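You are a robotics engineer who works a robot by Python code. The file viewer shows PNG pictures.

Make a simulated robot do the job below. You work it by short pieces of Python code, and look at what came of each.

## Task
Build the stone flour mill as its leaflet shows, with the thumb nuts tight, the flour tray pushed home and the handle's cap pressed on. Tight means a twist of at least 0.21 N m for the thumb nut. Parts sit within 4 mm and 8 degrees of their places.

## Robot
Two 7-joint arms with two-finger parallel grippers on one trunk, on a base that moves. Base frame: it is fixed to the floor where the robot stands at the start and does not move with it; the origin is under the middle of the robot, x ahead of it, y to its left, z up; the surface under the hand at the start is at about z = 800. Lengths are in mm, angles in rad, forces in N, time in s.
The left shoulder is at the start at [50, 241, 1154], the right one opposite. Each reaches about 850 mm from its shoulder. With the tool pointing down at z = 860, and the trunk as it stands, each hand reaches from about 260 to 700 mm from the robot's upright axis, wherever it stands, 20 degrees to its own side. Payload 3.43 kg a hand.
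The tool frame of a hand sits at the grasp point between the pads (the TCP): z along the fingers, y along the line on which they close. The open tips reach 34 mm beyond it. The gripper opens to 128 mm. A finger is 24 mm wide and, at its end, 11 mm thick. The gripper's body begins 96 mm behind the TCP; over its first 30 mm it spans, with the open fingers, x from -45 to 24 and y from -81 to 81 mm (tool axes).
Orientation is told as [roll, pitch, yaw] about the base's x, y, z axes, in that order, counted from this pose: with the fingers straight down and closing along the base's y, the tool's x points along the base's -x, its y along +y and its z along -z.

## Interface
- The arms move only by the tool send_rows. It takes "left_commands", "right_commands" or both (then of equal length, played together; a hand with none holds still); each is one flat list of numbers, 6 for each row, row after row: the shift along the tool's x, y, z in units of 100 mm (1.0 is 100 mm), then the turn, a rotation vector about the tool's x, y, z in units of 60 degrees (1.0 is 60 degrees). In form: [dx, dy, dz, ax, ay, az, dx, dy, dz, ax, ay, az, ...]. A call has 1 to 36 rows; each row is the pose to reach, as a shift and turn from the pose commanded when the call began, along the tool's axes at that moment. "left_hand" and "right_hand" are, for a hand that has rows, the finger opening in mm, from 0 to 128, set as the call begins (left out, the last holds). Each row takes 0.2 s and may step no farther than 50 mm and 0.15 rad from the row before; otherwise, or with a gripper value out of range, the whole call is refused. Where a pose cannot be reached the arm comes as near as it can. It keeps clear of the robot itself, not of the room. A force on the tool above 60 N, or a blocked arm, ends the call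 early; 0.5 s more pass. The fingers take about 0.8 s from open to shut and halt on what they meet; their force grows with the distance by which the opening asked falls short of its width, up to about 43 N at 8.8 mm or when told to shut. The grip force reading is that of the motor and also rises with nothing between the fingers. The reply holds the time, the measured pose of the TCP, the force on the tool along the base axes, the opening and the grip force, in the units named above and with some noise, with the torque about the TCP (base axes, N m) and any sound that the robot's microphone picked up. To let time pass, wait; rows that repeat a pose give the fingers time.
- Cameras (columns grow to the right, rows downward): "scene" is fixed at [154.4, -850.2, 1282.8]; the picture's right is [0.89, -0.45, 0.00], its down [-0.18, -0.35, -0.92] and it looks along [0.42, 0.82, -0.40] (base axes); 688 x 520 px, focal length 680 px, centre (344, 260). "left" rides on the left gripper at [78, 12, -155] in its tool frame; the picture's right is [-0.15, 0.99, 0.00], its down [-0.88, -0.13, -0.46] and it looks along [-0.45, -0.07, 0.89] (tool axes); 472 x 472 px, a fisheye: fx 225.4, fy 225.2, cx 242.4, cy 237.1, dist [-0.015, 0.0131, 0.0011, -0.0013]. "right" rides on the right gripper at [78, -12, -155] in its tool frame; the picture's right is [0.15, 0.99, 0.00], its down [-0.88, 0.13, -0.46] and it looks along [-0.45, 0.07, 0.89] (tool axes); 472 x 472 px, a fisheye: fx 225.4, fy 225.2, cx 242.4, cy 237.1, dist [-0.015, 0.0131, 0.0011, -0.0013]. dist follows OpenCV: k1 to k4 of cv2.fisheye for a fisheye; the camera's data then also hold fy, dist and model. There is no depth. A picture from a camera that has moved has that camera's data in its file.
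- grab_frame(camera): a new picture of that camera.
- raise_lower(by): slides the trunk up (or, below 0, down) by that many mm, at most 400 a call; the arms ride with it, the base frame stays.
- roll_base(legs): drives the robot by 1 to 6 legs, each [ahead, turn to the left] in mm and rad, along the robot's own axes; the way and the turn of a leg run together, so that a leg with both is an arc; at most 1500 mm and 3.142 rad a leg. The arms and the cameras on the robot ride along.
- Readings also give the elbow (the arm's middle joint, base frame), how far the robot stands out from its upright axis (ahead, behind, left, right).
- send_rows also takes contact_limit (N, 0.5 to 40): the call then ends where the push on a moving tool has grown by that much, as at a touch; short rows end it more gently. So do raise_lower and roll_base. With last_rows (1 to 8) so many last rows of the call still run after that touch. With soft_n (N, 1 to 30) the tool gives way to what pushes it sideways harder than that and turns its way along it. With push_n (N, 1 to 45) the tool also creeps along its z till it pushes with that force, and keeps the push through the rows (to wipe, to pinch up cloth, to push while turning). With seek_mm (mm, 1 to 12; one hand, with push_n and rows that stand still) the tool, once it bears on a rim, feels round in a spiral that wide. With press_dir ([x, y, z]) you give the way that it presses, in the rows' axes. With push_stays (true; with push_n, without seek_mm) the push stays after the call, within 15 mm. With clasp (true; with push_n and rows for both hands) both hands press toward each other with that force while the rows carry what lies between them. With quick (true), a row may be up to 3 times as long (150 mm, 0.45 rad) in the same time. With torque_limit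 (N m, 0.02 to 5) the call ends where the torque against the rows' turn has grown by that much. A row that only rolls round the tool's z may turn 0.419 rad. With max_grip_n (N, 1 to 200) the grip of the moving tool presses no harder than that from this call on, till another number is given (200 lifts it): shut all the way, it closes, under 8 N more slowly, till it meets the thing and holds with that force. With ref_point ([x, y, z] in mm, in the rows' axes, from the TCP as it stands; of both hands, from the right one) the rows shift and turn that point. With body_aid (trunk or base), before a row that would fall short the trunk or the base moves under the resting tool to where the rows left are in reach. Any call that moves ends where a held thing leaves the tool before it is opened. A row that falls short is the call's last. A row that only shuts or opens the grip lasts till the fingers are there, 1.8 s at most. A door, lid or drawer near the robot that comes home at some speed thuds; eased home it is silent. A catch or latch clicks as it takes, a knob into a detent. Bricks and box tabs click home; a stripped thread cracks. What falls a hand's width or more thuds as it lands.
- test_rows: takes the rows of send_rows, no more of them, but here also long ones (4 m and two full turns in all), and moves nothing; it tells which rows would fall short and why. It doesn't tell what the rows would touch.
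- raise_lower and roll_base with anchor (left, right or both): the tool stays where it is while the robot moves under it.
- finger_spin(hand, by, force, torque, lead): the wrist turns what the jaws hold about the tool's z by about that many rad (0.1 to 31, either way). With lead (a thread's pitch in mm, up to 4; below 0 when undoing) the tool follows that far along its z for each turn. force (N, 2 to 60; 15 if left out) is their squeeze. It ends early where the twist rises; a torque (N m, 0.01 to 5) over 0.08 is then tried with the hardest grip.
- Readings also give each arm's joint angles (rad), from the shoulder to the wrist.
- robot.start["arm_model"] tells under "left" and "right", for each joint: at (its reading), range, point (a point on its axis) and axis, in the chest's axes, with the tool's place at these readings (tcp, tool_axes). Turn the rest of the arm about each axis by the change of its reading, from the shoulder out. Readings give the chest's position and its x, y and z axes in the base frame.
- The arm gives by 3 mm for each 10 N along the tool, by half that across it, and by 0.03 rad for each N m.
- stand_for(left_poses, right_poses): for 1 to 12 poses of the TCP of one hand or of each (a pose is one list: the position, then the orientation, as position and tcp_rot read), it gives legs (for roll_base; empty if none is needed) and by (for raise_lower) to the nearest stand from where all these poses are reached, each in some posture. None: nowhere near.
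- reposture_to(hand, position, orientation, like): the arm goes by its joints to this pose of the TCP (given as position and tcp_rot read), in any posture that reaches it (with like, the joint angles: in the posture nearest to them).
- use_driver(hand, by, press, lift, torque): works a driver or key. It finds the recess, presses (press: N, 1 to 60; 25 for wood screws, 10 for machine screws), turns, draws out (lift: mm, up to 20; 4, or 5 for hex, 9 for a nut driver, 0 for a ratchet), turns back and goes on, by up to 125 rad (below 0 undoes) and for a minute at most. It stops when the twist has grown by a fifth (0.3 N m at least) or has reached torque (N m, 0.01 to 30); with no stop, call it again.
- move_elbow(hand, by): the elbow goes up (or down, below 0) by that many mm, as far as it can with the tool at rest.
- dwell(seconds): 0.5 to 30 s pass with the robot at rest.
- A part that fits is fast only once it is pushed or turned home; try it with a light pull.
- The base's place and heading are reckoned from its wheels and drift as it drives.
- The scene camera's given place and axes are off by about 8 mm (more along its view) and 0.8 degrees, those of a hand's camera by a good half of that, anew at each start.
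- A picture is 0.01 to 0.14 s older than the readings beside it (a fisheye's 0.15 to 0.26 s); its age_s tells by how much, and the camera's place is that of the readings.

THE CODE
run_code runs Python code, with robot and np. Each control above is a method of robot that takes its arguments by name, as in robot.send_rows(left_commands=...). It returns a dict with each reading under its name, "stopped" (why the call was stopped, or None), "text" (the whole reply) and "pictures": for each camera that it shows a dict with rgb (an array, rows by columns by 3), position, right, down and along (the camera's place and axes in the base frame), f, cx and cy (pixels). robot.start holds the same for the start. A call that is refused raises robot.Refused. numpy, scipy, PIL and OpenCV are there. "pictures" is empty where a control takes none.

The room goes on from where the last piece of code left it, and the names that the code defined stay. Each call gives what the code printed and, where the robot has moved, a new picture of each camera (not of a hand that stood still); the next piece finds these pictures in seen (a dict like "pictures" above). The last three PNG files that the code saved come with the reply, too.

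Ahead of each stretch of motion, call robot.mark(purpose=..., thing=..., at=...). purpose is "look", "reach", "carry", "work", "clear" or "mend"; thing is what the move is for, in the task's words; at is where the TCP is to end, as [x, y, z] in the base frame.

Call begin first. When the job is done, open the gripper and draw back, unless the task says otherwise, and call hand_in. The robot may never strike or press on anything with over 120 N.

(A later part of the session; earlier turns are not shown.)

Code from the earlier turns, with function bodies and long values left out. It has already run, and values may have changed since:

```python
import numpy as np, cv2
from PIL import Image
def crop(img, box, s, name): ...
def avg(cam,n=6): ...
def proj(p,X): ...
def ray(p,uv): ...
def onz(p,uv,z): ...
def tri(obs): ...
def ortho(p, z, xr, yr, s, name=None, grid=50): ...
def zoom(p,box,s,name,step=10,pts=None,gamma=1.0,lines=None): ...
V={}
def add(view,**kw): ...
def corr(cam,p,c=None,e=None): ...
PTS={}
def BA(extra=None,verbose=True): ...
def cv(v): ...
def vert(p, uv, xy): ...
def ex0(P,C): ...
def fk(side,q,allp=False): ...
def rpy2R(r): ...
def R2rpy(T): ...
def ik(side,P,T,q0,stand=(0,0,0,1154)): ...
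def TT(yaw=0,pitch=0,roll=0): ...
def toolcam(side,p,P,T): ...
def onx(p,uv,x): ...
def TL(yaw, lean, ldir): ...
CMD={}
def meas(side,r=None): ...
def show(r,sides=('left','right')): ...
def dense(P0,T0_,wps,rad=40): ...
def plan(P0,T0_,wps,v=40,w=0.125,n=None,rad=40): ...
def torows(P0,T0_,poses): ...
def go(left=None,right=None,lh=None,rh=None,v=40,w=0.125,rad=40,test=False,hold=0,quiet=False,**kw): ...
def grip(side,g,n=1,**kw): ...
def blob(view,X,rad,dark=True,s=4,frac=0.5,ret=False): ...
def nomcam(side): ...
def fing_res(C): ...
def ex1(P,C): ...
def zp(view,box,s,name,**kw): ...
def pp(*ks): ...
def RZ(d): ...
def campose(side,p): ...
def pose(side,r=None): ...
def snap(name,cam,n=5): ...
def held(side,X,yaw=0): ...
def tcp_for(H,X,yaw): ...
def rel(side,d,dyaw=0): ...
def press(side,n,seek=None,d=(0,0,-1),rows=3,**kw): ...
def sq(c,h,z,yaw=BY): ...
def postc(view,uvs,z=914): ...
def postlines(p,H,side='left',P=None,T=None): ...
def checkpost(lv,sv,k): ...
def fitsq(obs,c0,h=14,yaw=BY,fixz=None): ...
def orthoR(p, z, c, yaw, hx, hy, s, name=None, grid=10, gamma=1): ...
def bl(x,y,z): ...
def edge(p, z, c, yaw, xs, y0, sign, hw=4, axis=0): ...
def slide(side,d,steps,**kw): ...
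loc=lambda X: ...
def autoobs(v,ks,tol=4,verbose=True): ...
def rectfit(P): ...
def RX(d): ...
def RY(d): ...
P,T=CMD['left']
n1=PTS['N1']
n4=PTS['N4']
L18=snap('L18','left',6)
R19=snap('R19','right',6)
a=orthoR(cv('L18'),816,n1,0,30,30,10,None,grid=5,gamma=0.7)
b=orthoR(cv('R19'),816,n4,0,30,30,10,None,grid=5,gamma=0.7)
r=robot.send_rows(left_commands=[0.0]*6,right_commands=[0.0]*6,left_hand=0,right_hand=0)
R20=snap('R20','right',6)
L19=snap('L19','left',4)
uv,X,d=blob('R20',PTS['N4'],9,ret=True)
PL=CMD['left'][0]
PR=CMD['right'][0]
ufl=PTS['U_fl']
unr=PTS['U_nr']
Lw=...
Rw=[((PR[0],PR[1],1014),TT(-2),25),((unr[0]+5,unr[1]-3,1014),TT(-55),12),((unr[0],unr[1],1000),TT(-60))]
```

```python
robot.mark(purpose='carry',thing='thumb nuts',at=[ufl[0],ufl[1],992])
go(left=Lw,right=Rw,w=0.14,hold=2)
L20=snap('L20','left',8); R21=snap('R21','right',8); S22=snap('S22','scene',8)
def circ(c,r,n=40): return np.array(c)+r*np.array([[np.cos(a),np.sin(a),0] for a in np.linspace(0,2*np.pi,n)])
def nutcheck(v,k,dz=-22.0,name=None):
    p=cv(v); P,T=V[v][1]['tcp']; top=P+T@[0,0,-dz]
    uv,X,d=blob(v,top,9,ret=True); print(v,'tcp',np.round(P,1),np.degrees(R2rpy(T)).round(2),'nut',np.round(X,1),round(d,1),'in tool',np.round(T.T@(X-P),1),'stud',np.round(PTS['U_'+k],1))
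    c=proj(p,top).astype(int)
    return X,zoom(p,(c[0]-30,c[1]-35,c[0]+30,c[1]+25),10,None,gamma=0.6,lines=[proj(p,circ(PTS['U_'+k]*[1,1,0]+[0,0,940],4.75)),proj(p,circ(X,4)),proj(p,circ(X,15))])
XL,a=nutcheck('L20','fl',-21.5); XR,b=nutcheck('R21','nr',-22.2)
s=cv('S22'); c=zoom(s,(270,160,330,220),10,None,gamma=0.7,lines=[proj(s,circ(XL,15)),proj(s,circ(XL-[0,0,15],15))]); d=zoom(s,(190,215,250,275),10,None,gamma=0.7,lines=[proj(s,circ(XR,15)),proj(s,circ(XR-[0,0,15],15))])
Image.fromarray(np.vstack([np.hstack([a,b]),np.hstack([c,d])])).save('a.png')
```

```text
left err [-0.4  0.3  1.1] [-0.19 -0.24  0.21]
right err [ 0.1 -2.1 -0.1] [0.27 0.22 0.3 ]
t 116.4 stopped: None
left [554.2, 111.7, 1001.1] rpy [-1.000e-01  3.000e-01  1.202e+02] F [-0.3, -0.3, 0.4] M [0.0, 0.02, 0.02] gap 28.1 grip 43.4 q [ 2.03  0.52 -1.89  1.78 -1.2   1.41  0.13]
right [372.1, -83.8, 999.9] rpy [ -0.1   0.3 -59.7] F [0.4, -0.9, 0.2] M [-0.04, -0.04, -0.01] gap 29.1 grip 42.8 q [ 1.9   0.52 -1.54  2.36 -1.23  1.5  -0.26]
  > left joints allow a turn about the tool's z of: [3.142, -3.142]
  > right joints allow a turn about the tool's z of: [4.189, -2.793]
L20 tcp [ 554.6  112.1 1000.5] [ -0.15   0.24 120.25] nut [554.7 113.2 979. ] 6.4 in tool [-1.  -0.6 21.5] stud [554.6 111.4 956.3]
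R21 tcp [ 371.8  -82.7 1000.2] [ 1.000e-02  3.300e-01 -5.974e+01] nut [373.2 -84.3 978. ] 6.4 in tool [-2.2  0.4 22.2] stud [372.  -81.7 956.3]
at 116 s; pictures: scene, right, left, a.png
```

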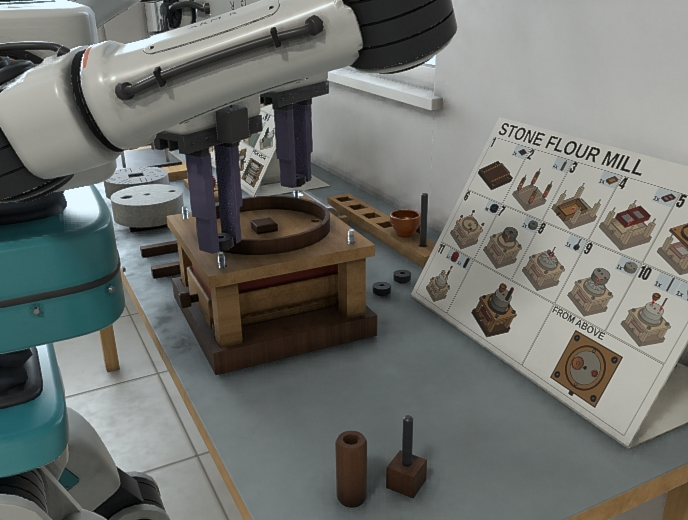

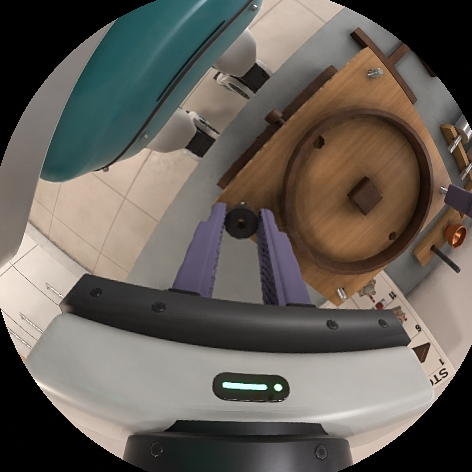

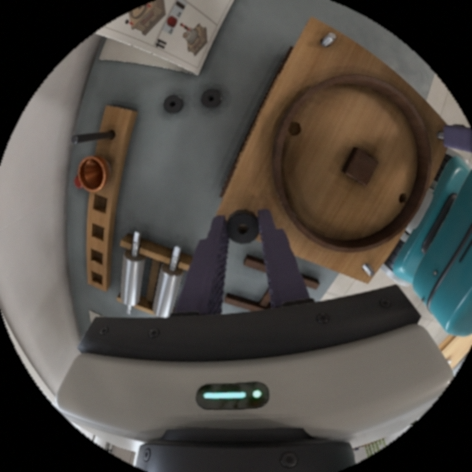

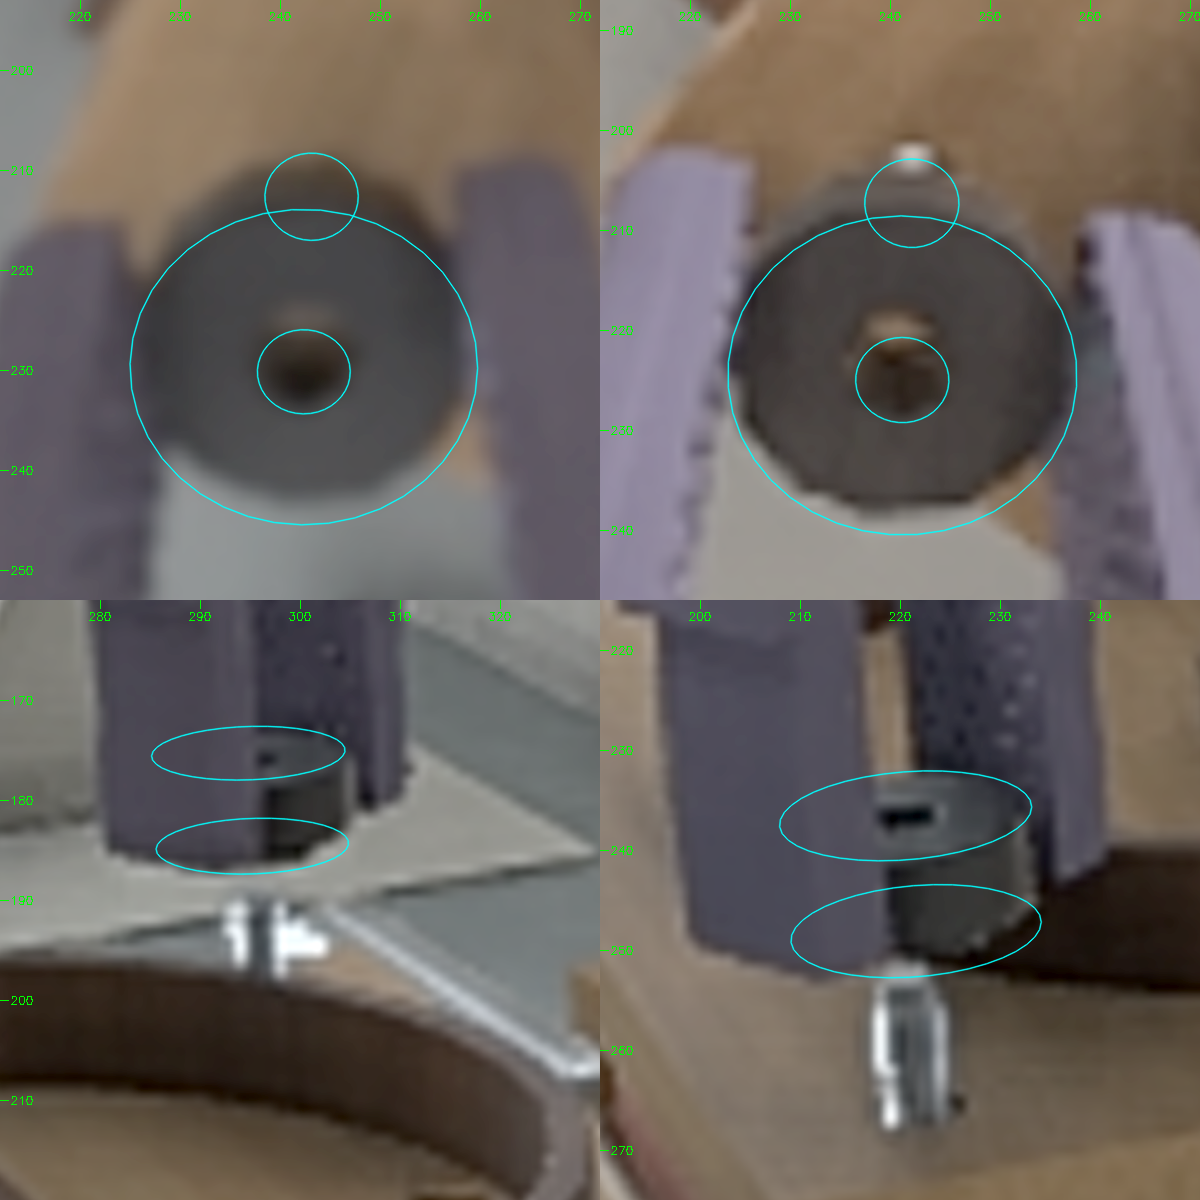

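```python
robot.mark(purpose='carry',thing='thumb nut',at=[554,111.6,990])
z0=L20['tcp'][0][2]
r=go(left=[rel('left',[-0.6,-0.3,-3])+(1,),rel('left',[-0.6,-0.3,-26])],v=2.2,contact_limit=4)
CMD['left']=pose('left'); print('went down',z0-CMD['left'][0][2],CMD['left'][0])
S23=snap('S23','scene',6); zoom(S23,(270,160,330,220),12,'a.png',gamma=0.7);
```

```text
t 119.4 stopped: stopped in row 13 (left hand): the force on the tool changed by as much as was asked; the commanded pose now lies on the row's line, as far along as the tool got
left [554.1, 111.1, 981.9] rpy [-1.0e-01  1.0e-01  1.2e+02] F [0.1, 0.5, 0.0] M [-0.01, 0.08, 0.01] gap 28.1 grip 43.0 q [ 2.    0.52 -1.91  1.8  -1.24  1.38  0.14]
  > left joints allow a turn about the tool's z of: [3.142, -3.142]
  > stopped in row 13 (left hand): the force on the tool changed by as much as was asked; the commanded pose now lies on the row's line, as far along as the tool got
went down 19.999742467454325 [554.08058981 111.37977663 980.53332642]
at 119 s; pictures: scene, left, a.png
```

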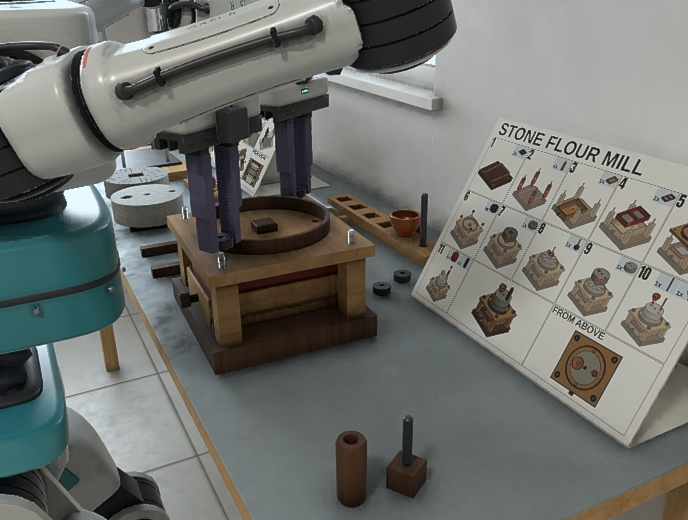

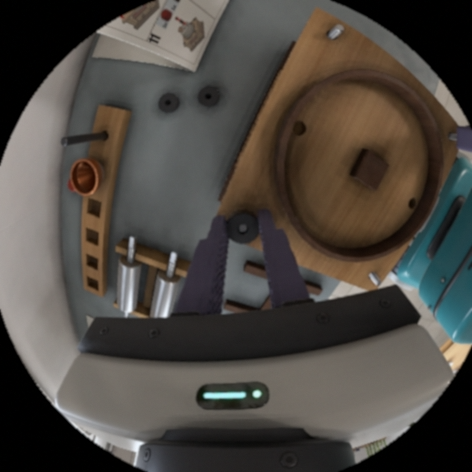

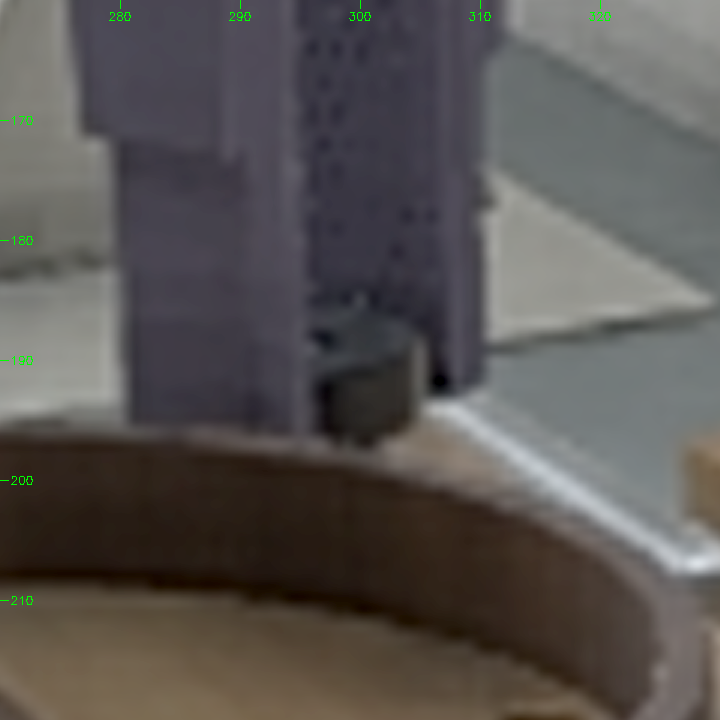

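```python
robot.mark(purpose='work',thing='thumb nut',at=[554,111.5,977])
r=robot.finger_spin(hand='left',by=31,force=15,torque=0.3,lead=1.25); show(r,('left',))
CMD['left']=pose('left'); print(CMD['left'][0])
S24=snap('S24','scene',6); zoom(S24,(270,160,330,220),12,'a.png',gamma=0.7);
```

```text
t 179.4 stopped: None
left [555.2, 111.1, 976.8] rpy [  0.6   0.9 -40. ] F [-1.0, -0.5, -0.2] M [0.0, 0.03, 0.04] gap 44.7 grip 0.0 q [ 1.51  0.52 -1.33  1.79 -1.58  1.81 -2.58]
  > fingers rolled: 18.5
  > strokes: 7
[554.64023252 111.23761574 976.3563331 ]
at 179 s; pictures: scene, left, a.png
```

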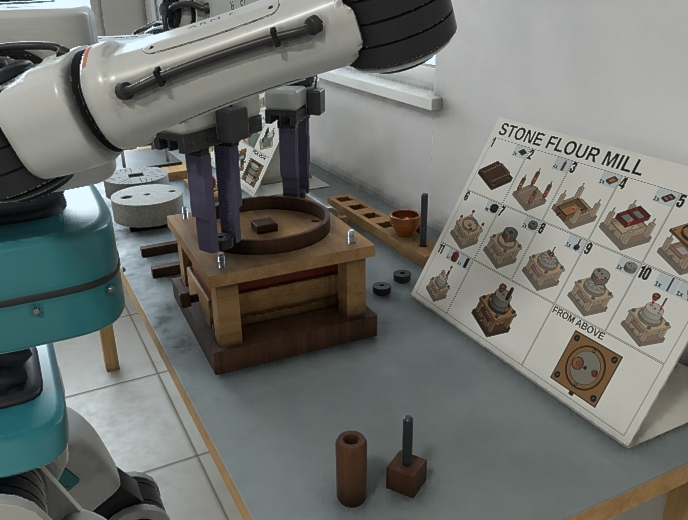

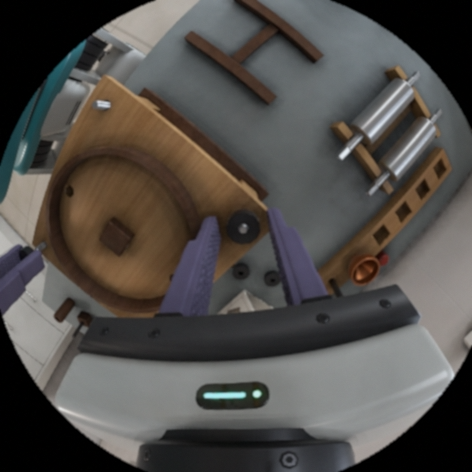

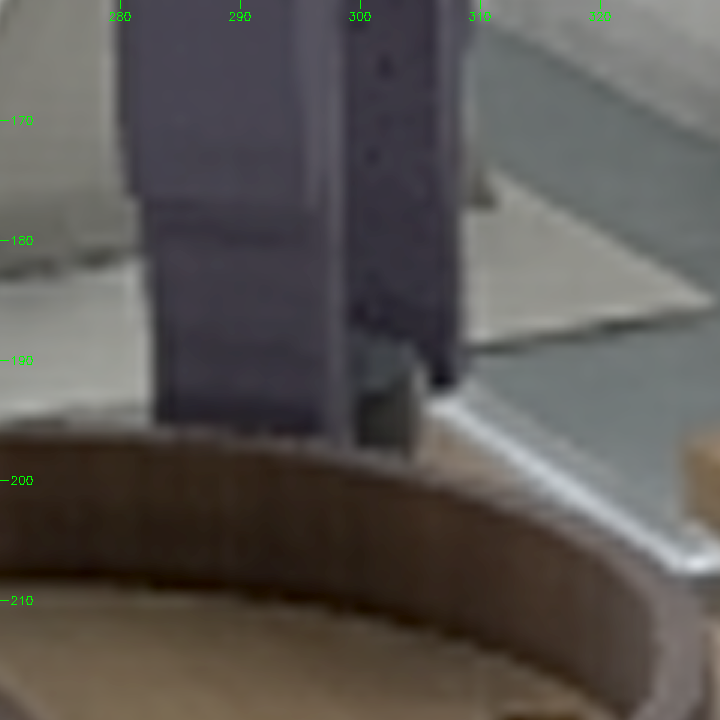

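```python
r=robot.finger_spin(hand='left',by=15,force=15,torque=0.3,lead=1.25); show(r,('left',))
CMD['left']=pose('left'); print(CMD['left'][0])
```

```text
t 223.4 stopped: the twist at the wrist rose to the torque asked for
left [554.3, 111.8, 975.4] rpy [ -0.2  -0.8 103.1] F [0.1, -1.1, -0.3] M [0.0, 0.02, 0.01] gap 44.3 grip 0.0 q [ 1.47  0.52 -1.28  1.79 -1.61  1.84 -0.08]
  > fingers rolled: 6.807
  > strokes: 5
  > stopped: the twist at the wrist rose to the torque asked for
[554.846107   111.13842755 975.17530336]
at 223 s; pictures: scene, left
```

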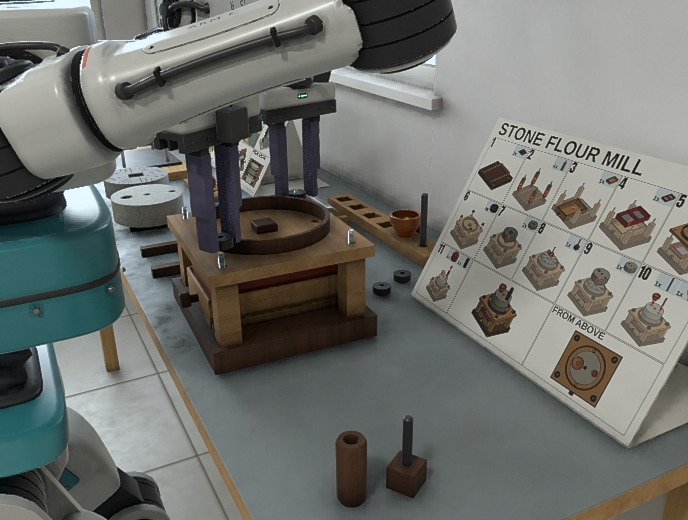

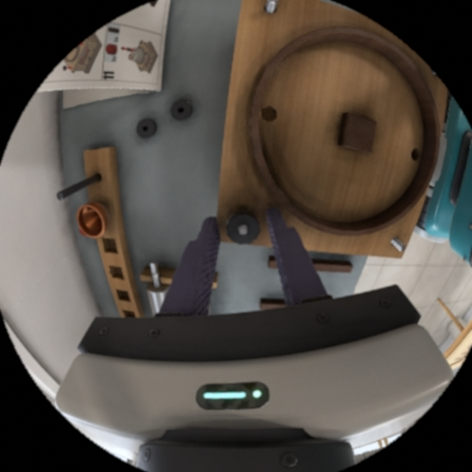

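```python
print('leaflet corner',onz(cv('R16'),(299,220.5),803),onz(cv('L2'),(76,142),803))
P,T=CMD['left']; n3=PTS['N3']
Lw=[((P[0],P[1],1012),T,15),((n3[0],n3[1],1005),TT(172),28),((n3[0],n3[1],940),TT(178),10),((n3[0],n3[1],860),TT(178))]
go(left=Lw,test=True)
robot.mark(purpose='reach',thing='thumb nut',at=[n3[0],n3[1],837.5])
go(left=Lw,hold=2)
L21=snap('L21','left',6); print(L21['tcp'][0])
orthoR(cv('L21'),816,n3,0,30,30,10,'a.png',grid=5,gamma=0.7);
```

```text
leaflet corner [682.67279077 -27.93815707 803.        ] [682.44390369 -32.27538389 803.        ]
16 rows; every row is in reach
left err [-0.8  0.4 -0.1] [ 0.    0.   -0.04]
t 227.1 stopped: None
left [699.2, 27.3, 859.9] rpy [  0.   0. 178.] F [0.0, 0.5, -0.2] M [0.0, -0.03, 0.0] gap 44.3 grip 0.0 q [ 1.48  0.02 -1.61  0.81 -1.61  1.48  0.76]
  > left joints allow a turn about the tool's z of: [3.665, -2.269]
[699.54258406  26.37364235 859.8249987 ]
at 227 s; pictures: scene, left, a.png
```

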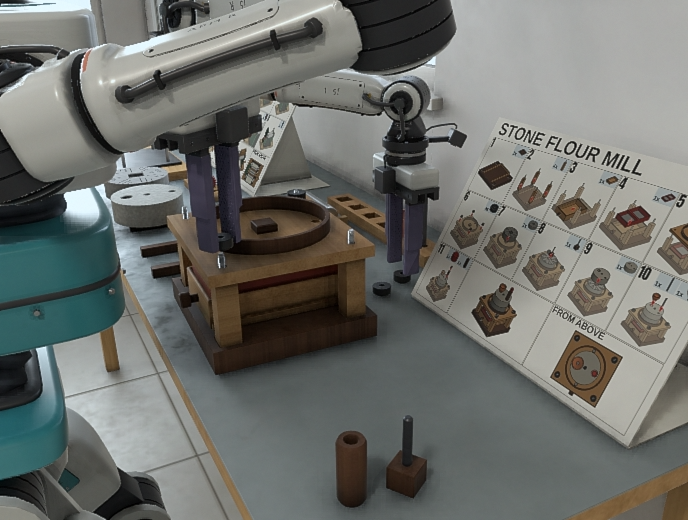

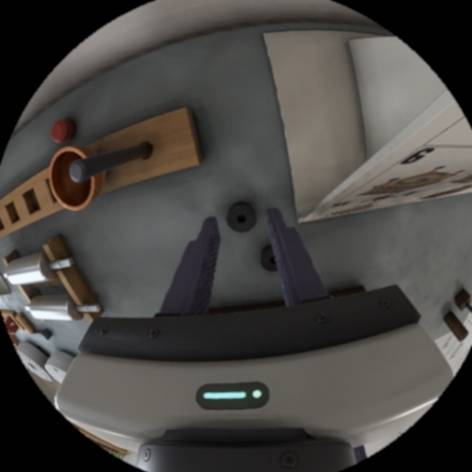

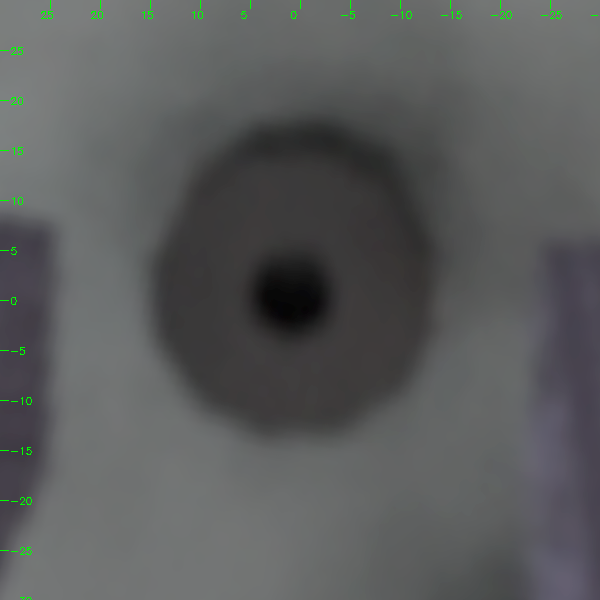

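```python
d=np.array([700.6,27.7,837.5])-L21['tcp'][0]
go(left=[rel('left',d)],v=12)
r=grip('left',0)
CMD['left']=pose('left'); print(CMD['left'][0])
robot.mark(purpose='carry',thing='thumb nut',at=[371.8,-81.7,981])
z0=R21['tcp'][0][2]
r=go(right=[rel('right',[-0.2,1.1,-3])+(1,),rel('right',[-0.2,1.1,-26])],v=2.4,contact_limit=4)
CMD['right']=pose('right'); print('went down',z0-CMD['right'][0][2],CMD['right'][0])
```

```text
left err [-0.3 -0.4  0.1] [ 0.    0.   -0.04]
t 228.2 stopped: None
left [700.8, 27.9, 837.8] rpy [  0.   0. 178.] F [-0.4, -0.7, -0.3] M [-0.01, 0.03, 0.0] gap 44.3 grip 0.2 q [ 1.44  0.01 -1.62  0.78 -1.62  1.44  0.74]
  > left joints allow a turn about the tool's z of: [3.665, -2.269]
t 229.3 stopped: None
left [700.8, 27.7, 837.7] rpy [-1.000e-01 -1.000e-01  1.782e+02] F [0.2, 0.7, 0.4] M [-0.05, 0.0, 0.01] gap 28.2 grip 43.1 q [ 1.44  0.01 -1.62  0.78 -1.62  1.44  0.75]
  > left joints allow a turn about the tool's z of: [3.665, -2.269]
[700.25934676  28.33061295 837.92263172]
t 232.2 stopped: stopped in row 12 (right hand): the force on the tool changed by as much as was asked; the commanded pose now lies on the row's line, as far along as the tool got
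right [370.1, -81.2, 981.1] rpy [ -0.1   0.2 -59.6] F [0.8, 0.7, 0.8] M [-0.05, 0.01, 0.02] gap 29.1 grip 43.1 q [ 1.87  0.51 -1.58  2.38 -1.29  1.48 -0.25]
  > right joints allow a turn about the tool's z of: [4.363, -2.793]
  > stopped in row 12 (right hand): the force on the tool changed by as much as was asked; the commanded pose now lies on the row's line, as far along as the tool got
went down 19.281084735992522 [370.99739907 -81.58081856 980.93746882]
at 232 s; pictures: scene, right, left
```

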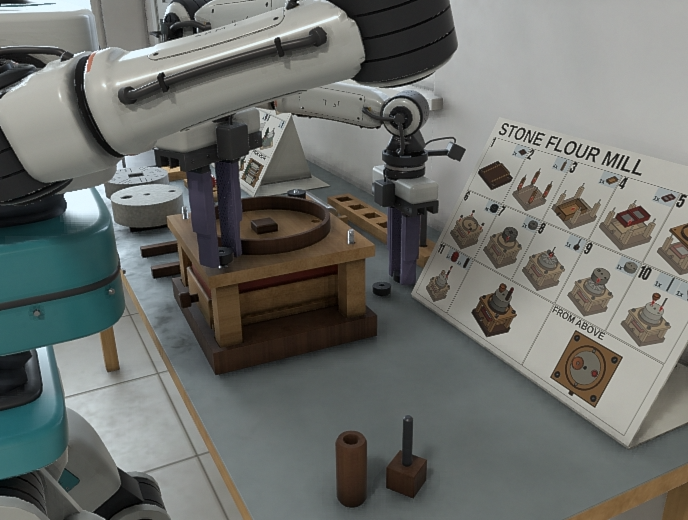

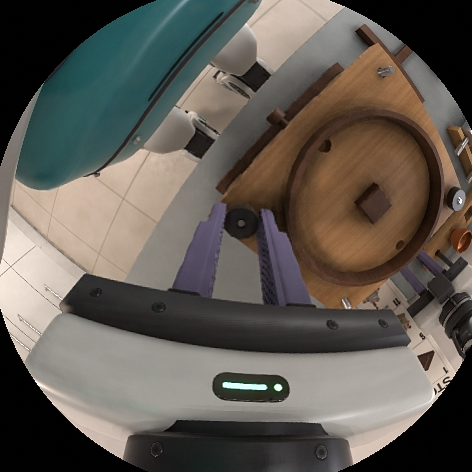

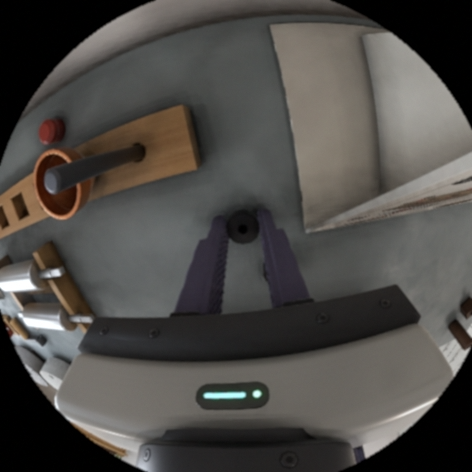

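```python
L22=snap('L22','left',8)
def spin(side):
    for i in range(3):
        r=robot.finger_spin(hand=side,by=31 if i==0 else 15,force=15,torque=0.3,lead=1.25); show(r,(side,))
        if r['stopped']: break
    CMD[side]=pose(side); print(CMD[side][0]); return r
robot.mark(purpose='work',thing='thumb nut',at=[371.5,-81.7,976])
r=spin('right')
S25=snap('S25','scene',6); zoom(S25,(180,220,270,300),10,'a.png',gamma=0.7);
```

```text
t 297.4 stopped: None
right [371.5, -81.1, 977.4] rpy [ 0.3 -0.5 68.9] F [0.1, 1.1, -0.2] M [-0.02, 0.02, 0.02] gap 45.2 grip 0.1 q [ 2.83  0.07 -2.39  2.38 -0.45  0.61  3.03]
  > fingers rolled: 19.722
  > strokes: 7
t 357.2 stopped: the twist at the wrist rose to the torque asked for
right [369.9, -82.1, 974.7] rpy [  0.   -0.7 166.5] F [1.3, 0.0, 0.4] M [-0.04, -0.01, 0.04] gap 45.6 grip 0.1 q [ 2.43  0.36 -2.08  2.38 -1.01  0.96  1.85]
  > fingers rolled: 10.856
  > strokes: 6
  > stopped: the twist at the wrist rose to the torque asked for
[370.47912473 -81.63521186 975.08836454]
at 357 s; pictures: scene, right, a.png
```

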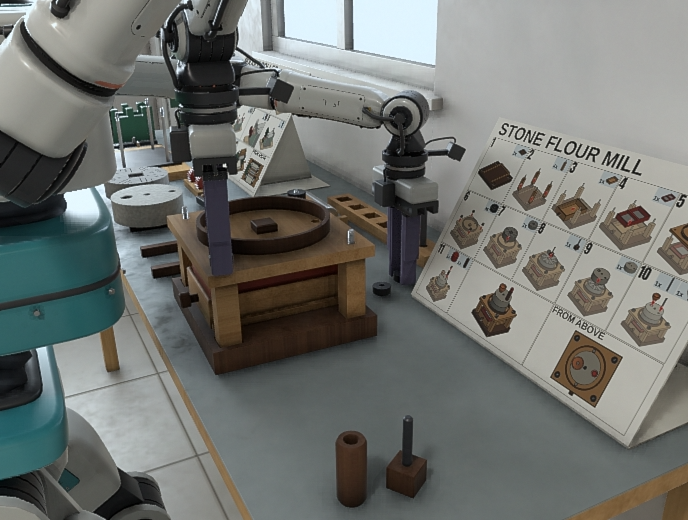

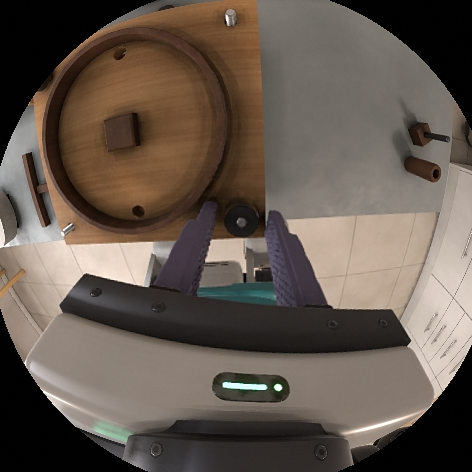

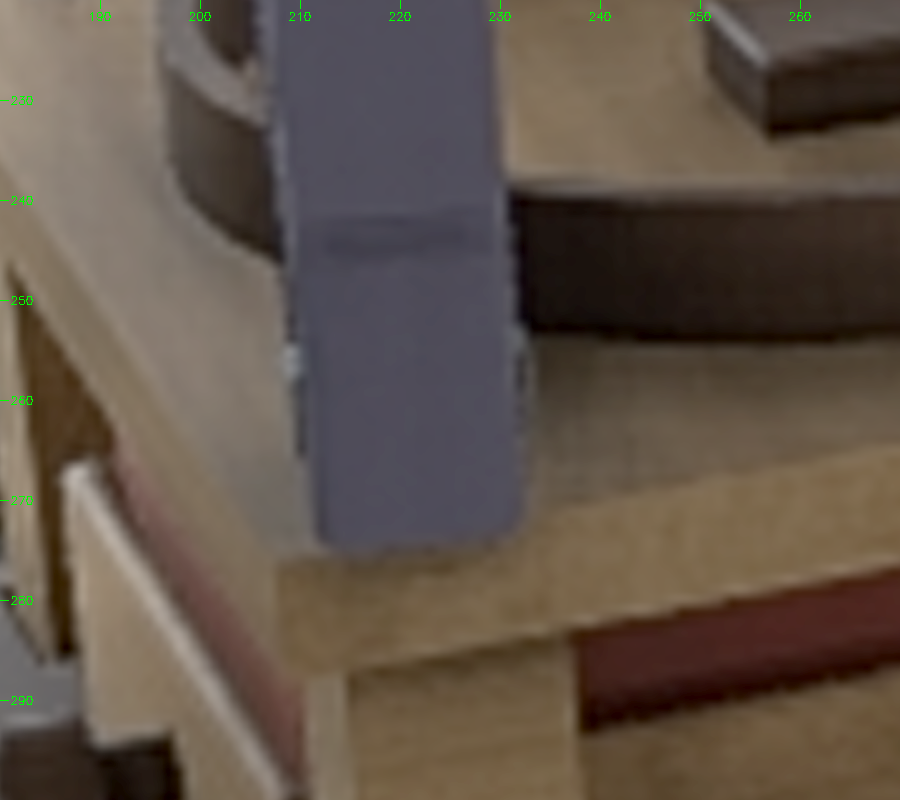

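```python
PL,TLc=CMD['left']; PR,TR=CMD['right']; unl=PTS['U_nl']; n2=PTS['N2']
Lw=[((PL[0],PL[1],1014),TT(178),40),((570,150,1016),TT(192),60),((unl[0],unl[1],1014),TT(220),10),((unl[0],unl[1],1000),TT(220))]
Rw=[((PR[0],PR[1],1014),TR,15),((500,-175,1020),TT(172),60),((n2[0],-110,1014),TT(178),50),((n2[0],n2[1],1005),TT(178),30),((n2[0],n2[1],860),TT(178))]
def mind(Lw,Rw,**kw):
    N=max(len(plan(*CMD['left'],Lw,**kw)),len(plan(*CMD['right'],Rw,**kw)))
    a=plan(*CMD['left'],Lw,n=N,**kw); b=plan(*CMD['right'],Rw,n=N,**kw)
    print(np.round([np.linalg.norm((x[0]-y[0])[:2]) for x,y in zip(a,b)]))
mind(Lw,Rw); go(left=Lw,right=Rw,test=True)
```

```text
[348. 337. 317. 301. 283. 259. 240. 235. 238. 229. 215. 213. 238. 267.
 290. 292.]
16 rows; every row is in reach
at 357 s; pictures: scene
```

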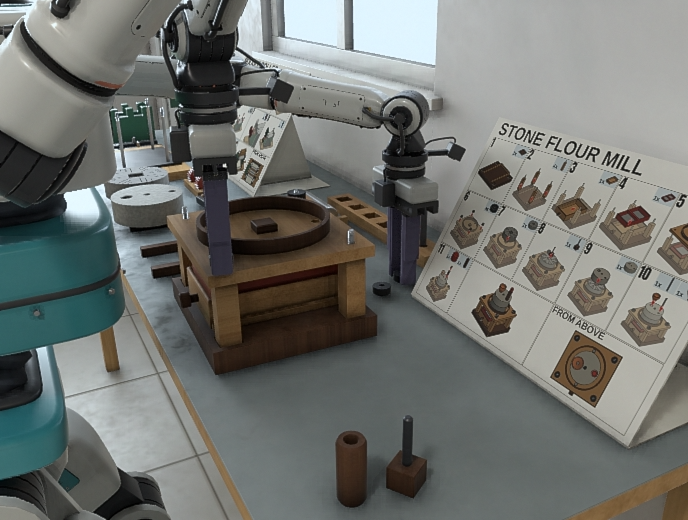

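```python
robot.mark(purpose='carry',thing='thumb nut',at=[unl[0],unl[1],981])
go(left=Lw,right=Rw,rh=44,hold=2)
L23=snap('L23','left',8); R22=snap('R22','right',8); S26=snap('S26','scene',8)
XL,a=nutcheck('L23','nl',-22)
b=orthoR(cv('R22'),816,n2,0,30,30,10,None,grid=5,gamma=0.7); print(R22['tcp'][0])
s=cv('S26'); c=zoom(s,(155,170,215,230),10,None,gamma=0.7,lines=[proj(s,circ(PTS['U_nl'],4))])
Image.fromarray(np.hstack([a,b,c])).save('a.png')
```

```text
left err [-0.8 -0.2  0.1] [ 0.08 -0.01  0.03]
right err [-0.   0.8 -0.3] [ 0.06 -0.06  0.08]
t 360.9 stopped: None
left [378.2, 117.3, 1000.1] rpy [-1.0e-01  1.0e-01 -1.4e+02] F [-0.4, -0.3, -0.6] M [0.01, 0.0, -0.01] gap 28.1 grip 42.7 q [ 1.79  0.66 -1.44  2.41 -1.26  1.62  2.47]
right [647.4, 3.3, 859.7] rpy [-1.000e-01  1.000e-01  1.781e+02] F [0.5, -0.4, 0.5] M [0.02, 0.03, -0.01] gap 43.5 grip 0.0 q [ 1.77 -0.03 -2.17  1.1  -1.08  1.15  0.99]
  > left joints allow a turn about the tool's z of: [5.585, -0.524]
  > right joints allow a turn about the tool's z of: [2.094, -4.014]
L23 tcp [ 378.   117.  1000.3] [-2.0000e-02  2.0000e-02 -1.4003e+02] nut [373.  120.9 978.3] 8.6 in tool [-1.3 -6.2 22. ] stud [379.  117.5 956.1]
[647.48121046   2.47067424 859.36482294]
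at 361 s; pictures: scene, right, left, a.png
```

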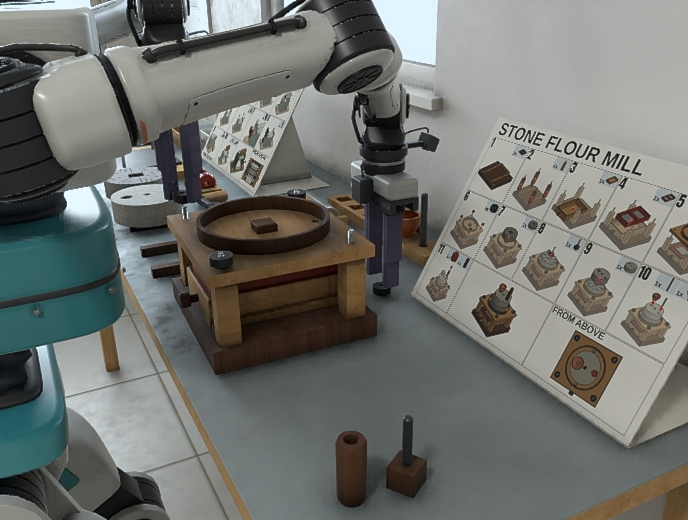

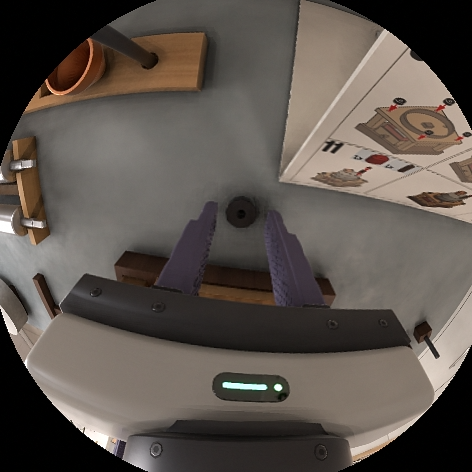

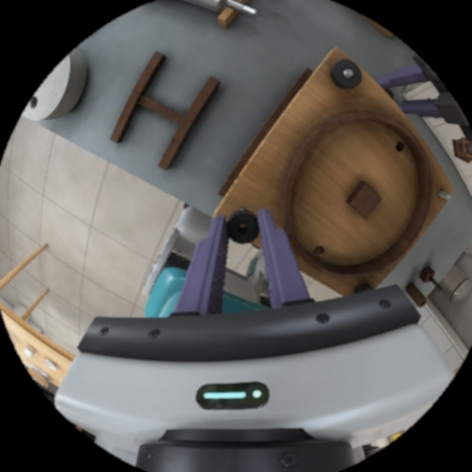

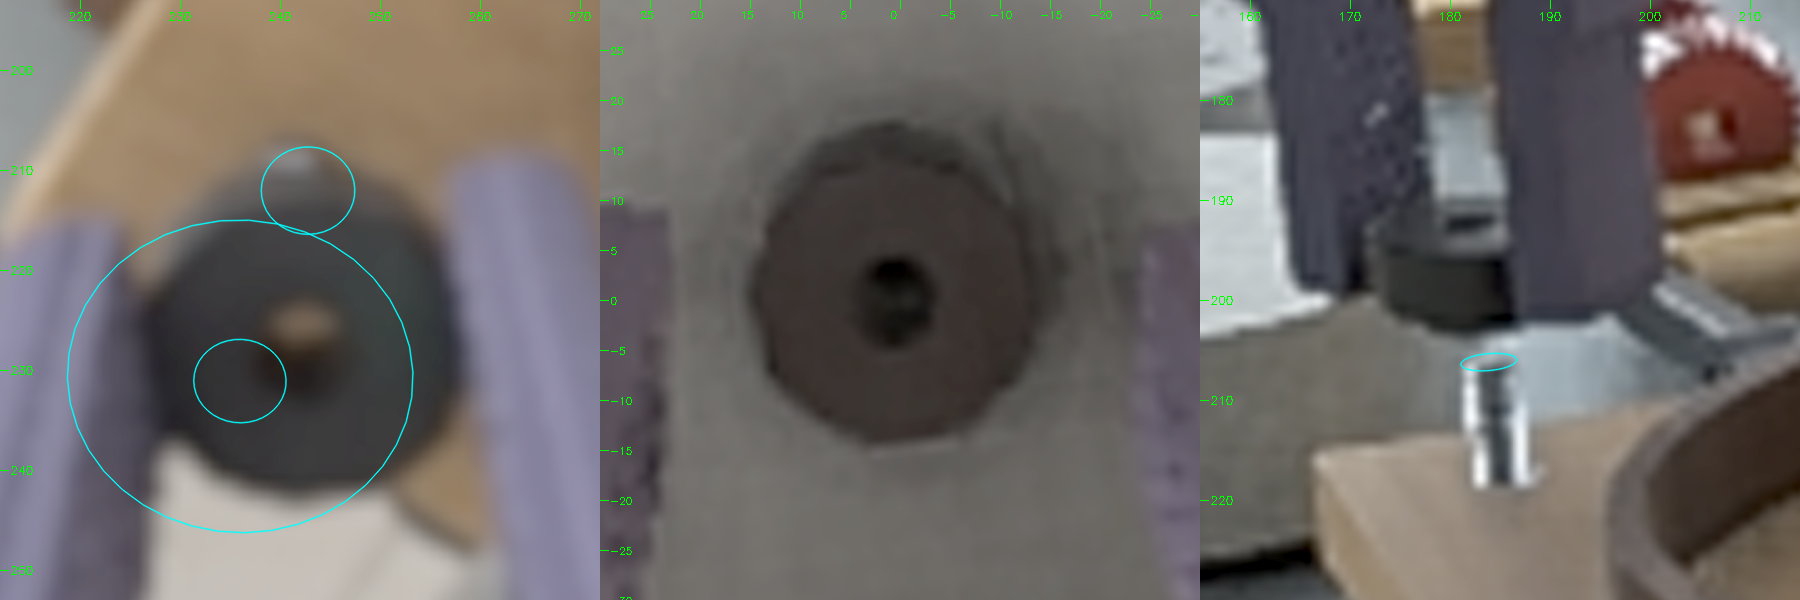

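```python
robot.mark(purpose='reach',thing='thumb nut',at=[647.3,3.2,837.7])
d=np.array([647.3,3.2,837.7])-R22['tcp'][0]
go(right=[rel('right',d)],v=12)
r=grip('right',0)
CMD['right']=pose('right'); print(CMD['right'][0])
robot.mark(purpose='carry',thing='thumb nut',at=[378.6,116.6,981])
z0=L23['tcp'][0][2]
r=go(left=[rel('left',[0.6,-0.4,-3])+(1,),rel('left',[0.6,-0.4,-26])],v=2.4,contact_limit=4)
CMD['left']=pose('left'); dn=z0-CMD['left'][0][2]; print('went down',dn,CMD['left'][0])
if dn>17:
    robot.mark(purpose='work',thing='thumb nut',at=[379,117.5,975.5])
    r=spin('left')
```

```text
right err [ 1.  -0.7  0.2] [ 0.05 -0.17  0.08]
t 362.1 stopped: None
right [648.2, 2.6, 838.5] rpy [-1.000e-01  2.000e-01  1.781e+02] F [-0.4, 0.1, 0.6] M [0.0, 0.0, -0.02] gap 43.5 grip 0.1 q [ 1.73 -0.04 -2.18  1.08 -1.1   1.12  0.99]
  > right joints allow a turn about the tool's z of: [2.094, -4.014]
t 363.3 stopped: None
right [648.2, 2.6, 838.2] rpy [-1.000e-01  2.000e-01  1.781e+02] F [0.0, 0.2, -0.2] M [0.0, -0.04, 0.04] gap 29.0 grip 42.8 q [ 1.73 -0.04 -2.18  1.08 -1.1   1.12  0.99]
  > right joints allow a turn about the tool's z of: [2.094, -4.014]
[647.99890058   2.3482883  838.3094374 ]
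t 365.1 stopped: stopped in row 6 (left hand): the force on the tool changed by as much as was asked; the commanded pose now lies on the row's line, as far along as the tool got
left [378.8, 118.1, 992.8] rpy [-1.0e-01  0.0e+00 -1.4e+02] F [-0.8, 0.2, -0.1] M [0.03, 0.0, 0.0] gap 28.1 grip 43.0 q [ 1.77  0.66 -1.45  2.41 -1.28  1.61  2.47]
  > left joints allow a turn about the tool's z of: [5.585, -0.524]
  > stopped in row 6 (left hand): the force on the tool changed by as much as was asked; the commanded pose now lies on the row's line, as far along as the tool got
went down 7.619645910848931 [379.79547119 117.0589058  992.68380463]
at 365 s; pictures: scene, right, left
```

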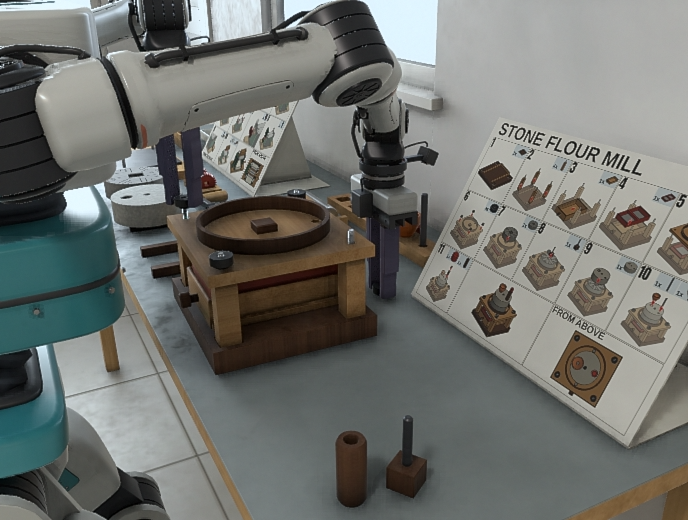

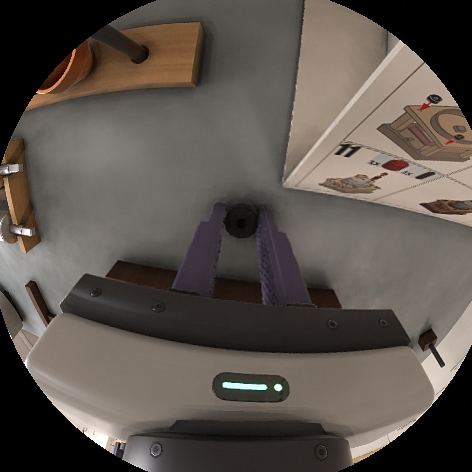

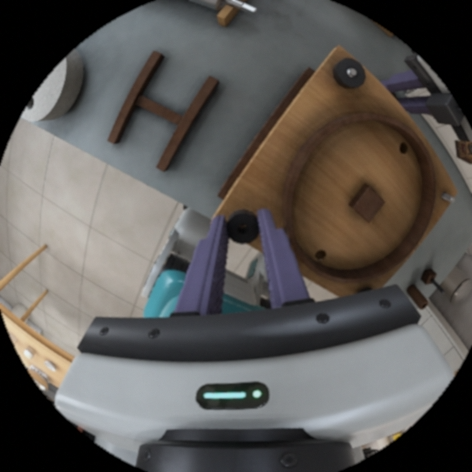

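```python
robot.mark(purpose='work',thing='thumb nut',at=[379,117.5,981])
r=press('left',8,seek=2.5); print(CMD['left'][0])
```

```text
t 372.9 stopped: stopped in row 3 (left hand): it sank and bears again, or is held from two sides; the commanded pose is now the measured one
left [379.6, 120.6, 981.9] rpy [   0.7   -0.5 -140.1] F [-0.1, -3.1, -0.2] M [0.02, 0.08, 0.0] gap 28.1 grip 42.7 q [ 1.74  0.68 -1.47  2.44 -1.33  1.59  2.46]
  > left joints allow a turn about the tool's z of: [5.411, -0.524]
  > the left tool went since the first touch: [-0.5, 2.6, 0.2]
  > stopped in row 3 (left hand): it sank and bears again, or is held from two sides; the commanded pose is now the measured one
moved [  0.7   2.4 -11.5]
[379.50151968 120.4669498  981.33957822]
at 373 s; pictures: scene, left
```

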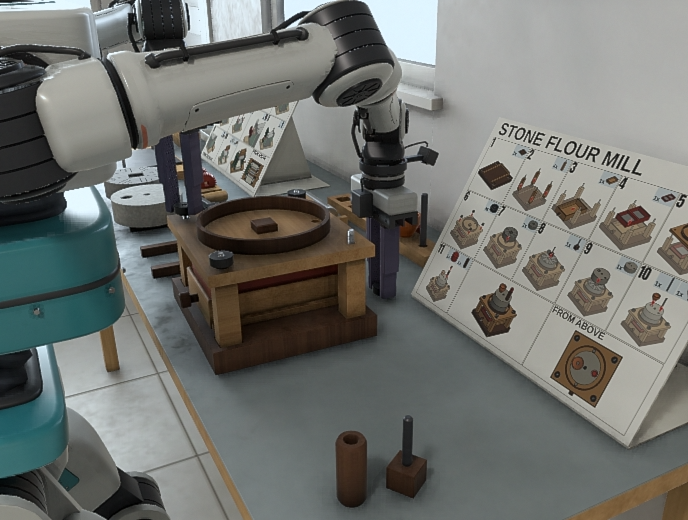

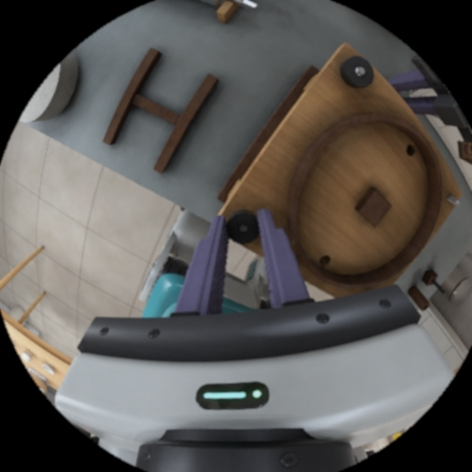

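```python
robot.mark(purpose='work',thing='thumb nut',at=[379,117.5,975.5])
go(left=[((379.2,117.6,980.9),TT(220))],v=2,hold=1)
r=spin('left')
S27=snap('S27','scene',6); zoom(S27,(150,180,240,290),10,'a.png',gamma=0.7);
```

```text
left err [-0.1  0.9  0.3] [-0.05 -0.12 -0.15]
t 373.8 stopped: None
left [379.1, 118.5, 981.2] rpy [ 1.000e-01  1.000e-01 -1.401e+02] F [0.6, -0.1, 2.8] M [-0.01, -0.07, -0.02] gap 28.1 grip 43.4 q [ 1.74  0.66 -1.47  2.43 -1.33  1.6   2.47]
  > left joints allow a turn about the tool's z of: [5.411, -0.524]
t 435.4 stopped: None
left [378.1, 119.2, 976.5] rpy [ -0.7  -0.5 -69.9] F [-0.2, 0.2, 0.4] M [-0.04, -0.02, -0.01] gap 44.3 grip 0.0 q [ 1.24  0.54 -1.02  2.43 -1.47  2.01 -2.52]
  > fingers rolled: 20.769
  > strokes: 7
t 470.8 stopped: the twist at the wrist rose to the torque asked for
left [380.8, 118.1, 976.4] rpy [-0.2  0.5 -3.1] F [-0.4, -0.8, -0.5] M [0.02, -0.01, -0.01] gap 44.1 grip 0.0 q [ 1.28  0.55 -1.06  2.42 -1.47  1.99 -1.36]
  > fingers rolled: 5.009
  > strokes: 4
  > stopped: the twist at the wrist rose to the torque asked for
[380.58236122 117.8039649  975.77548795]
at 471 s; pictures: scene, left, a.png
```

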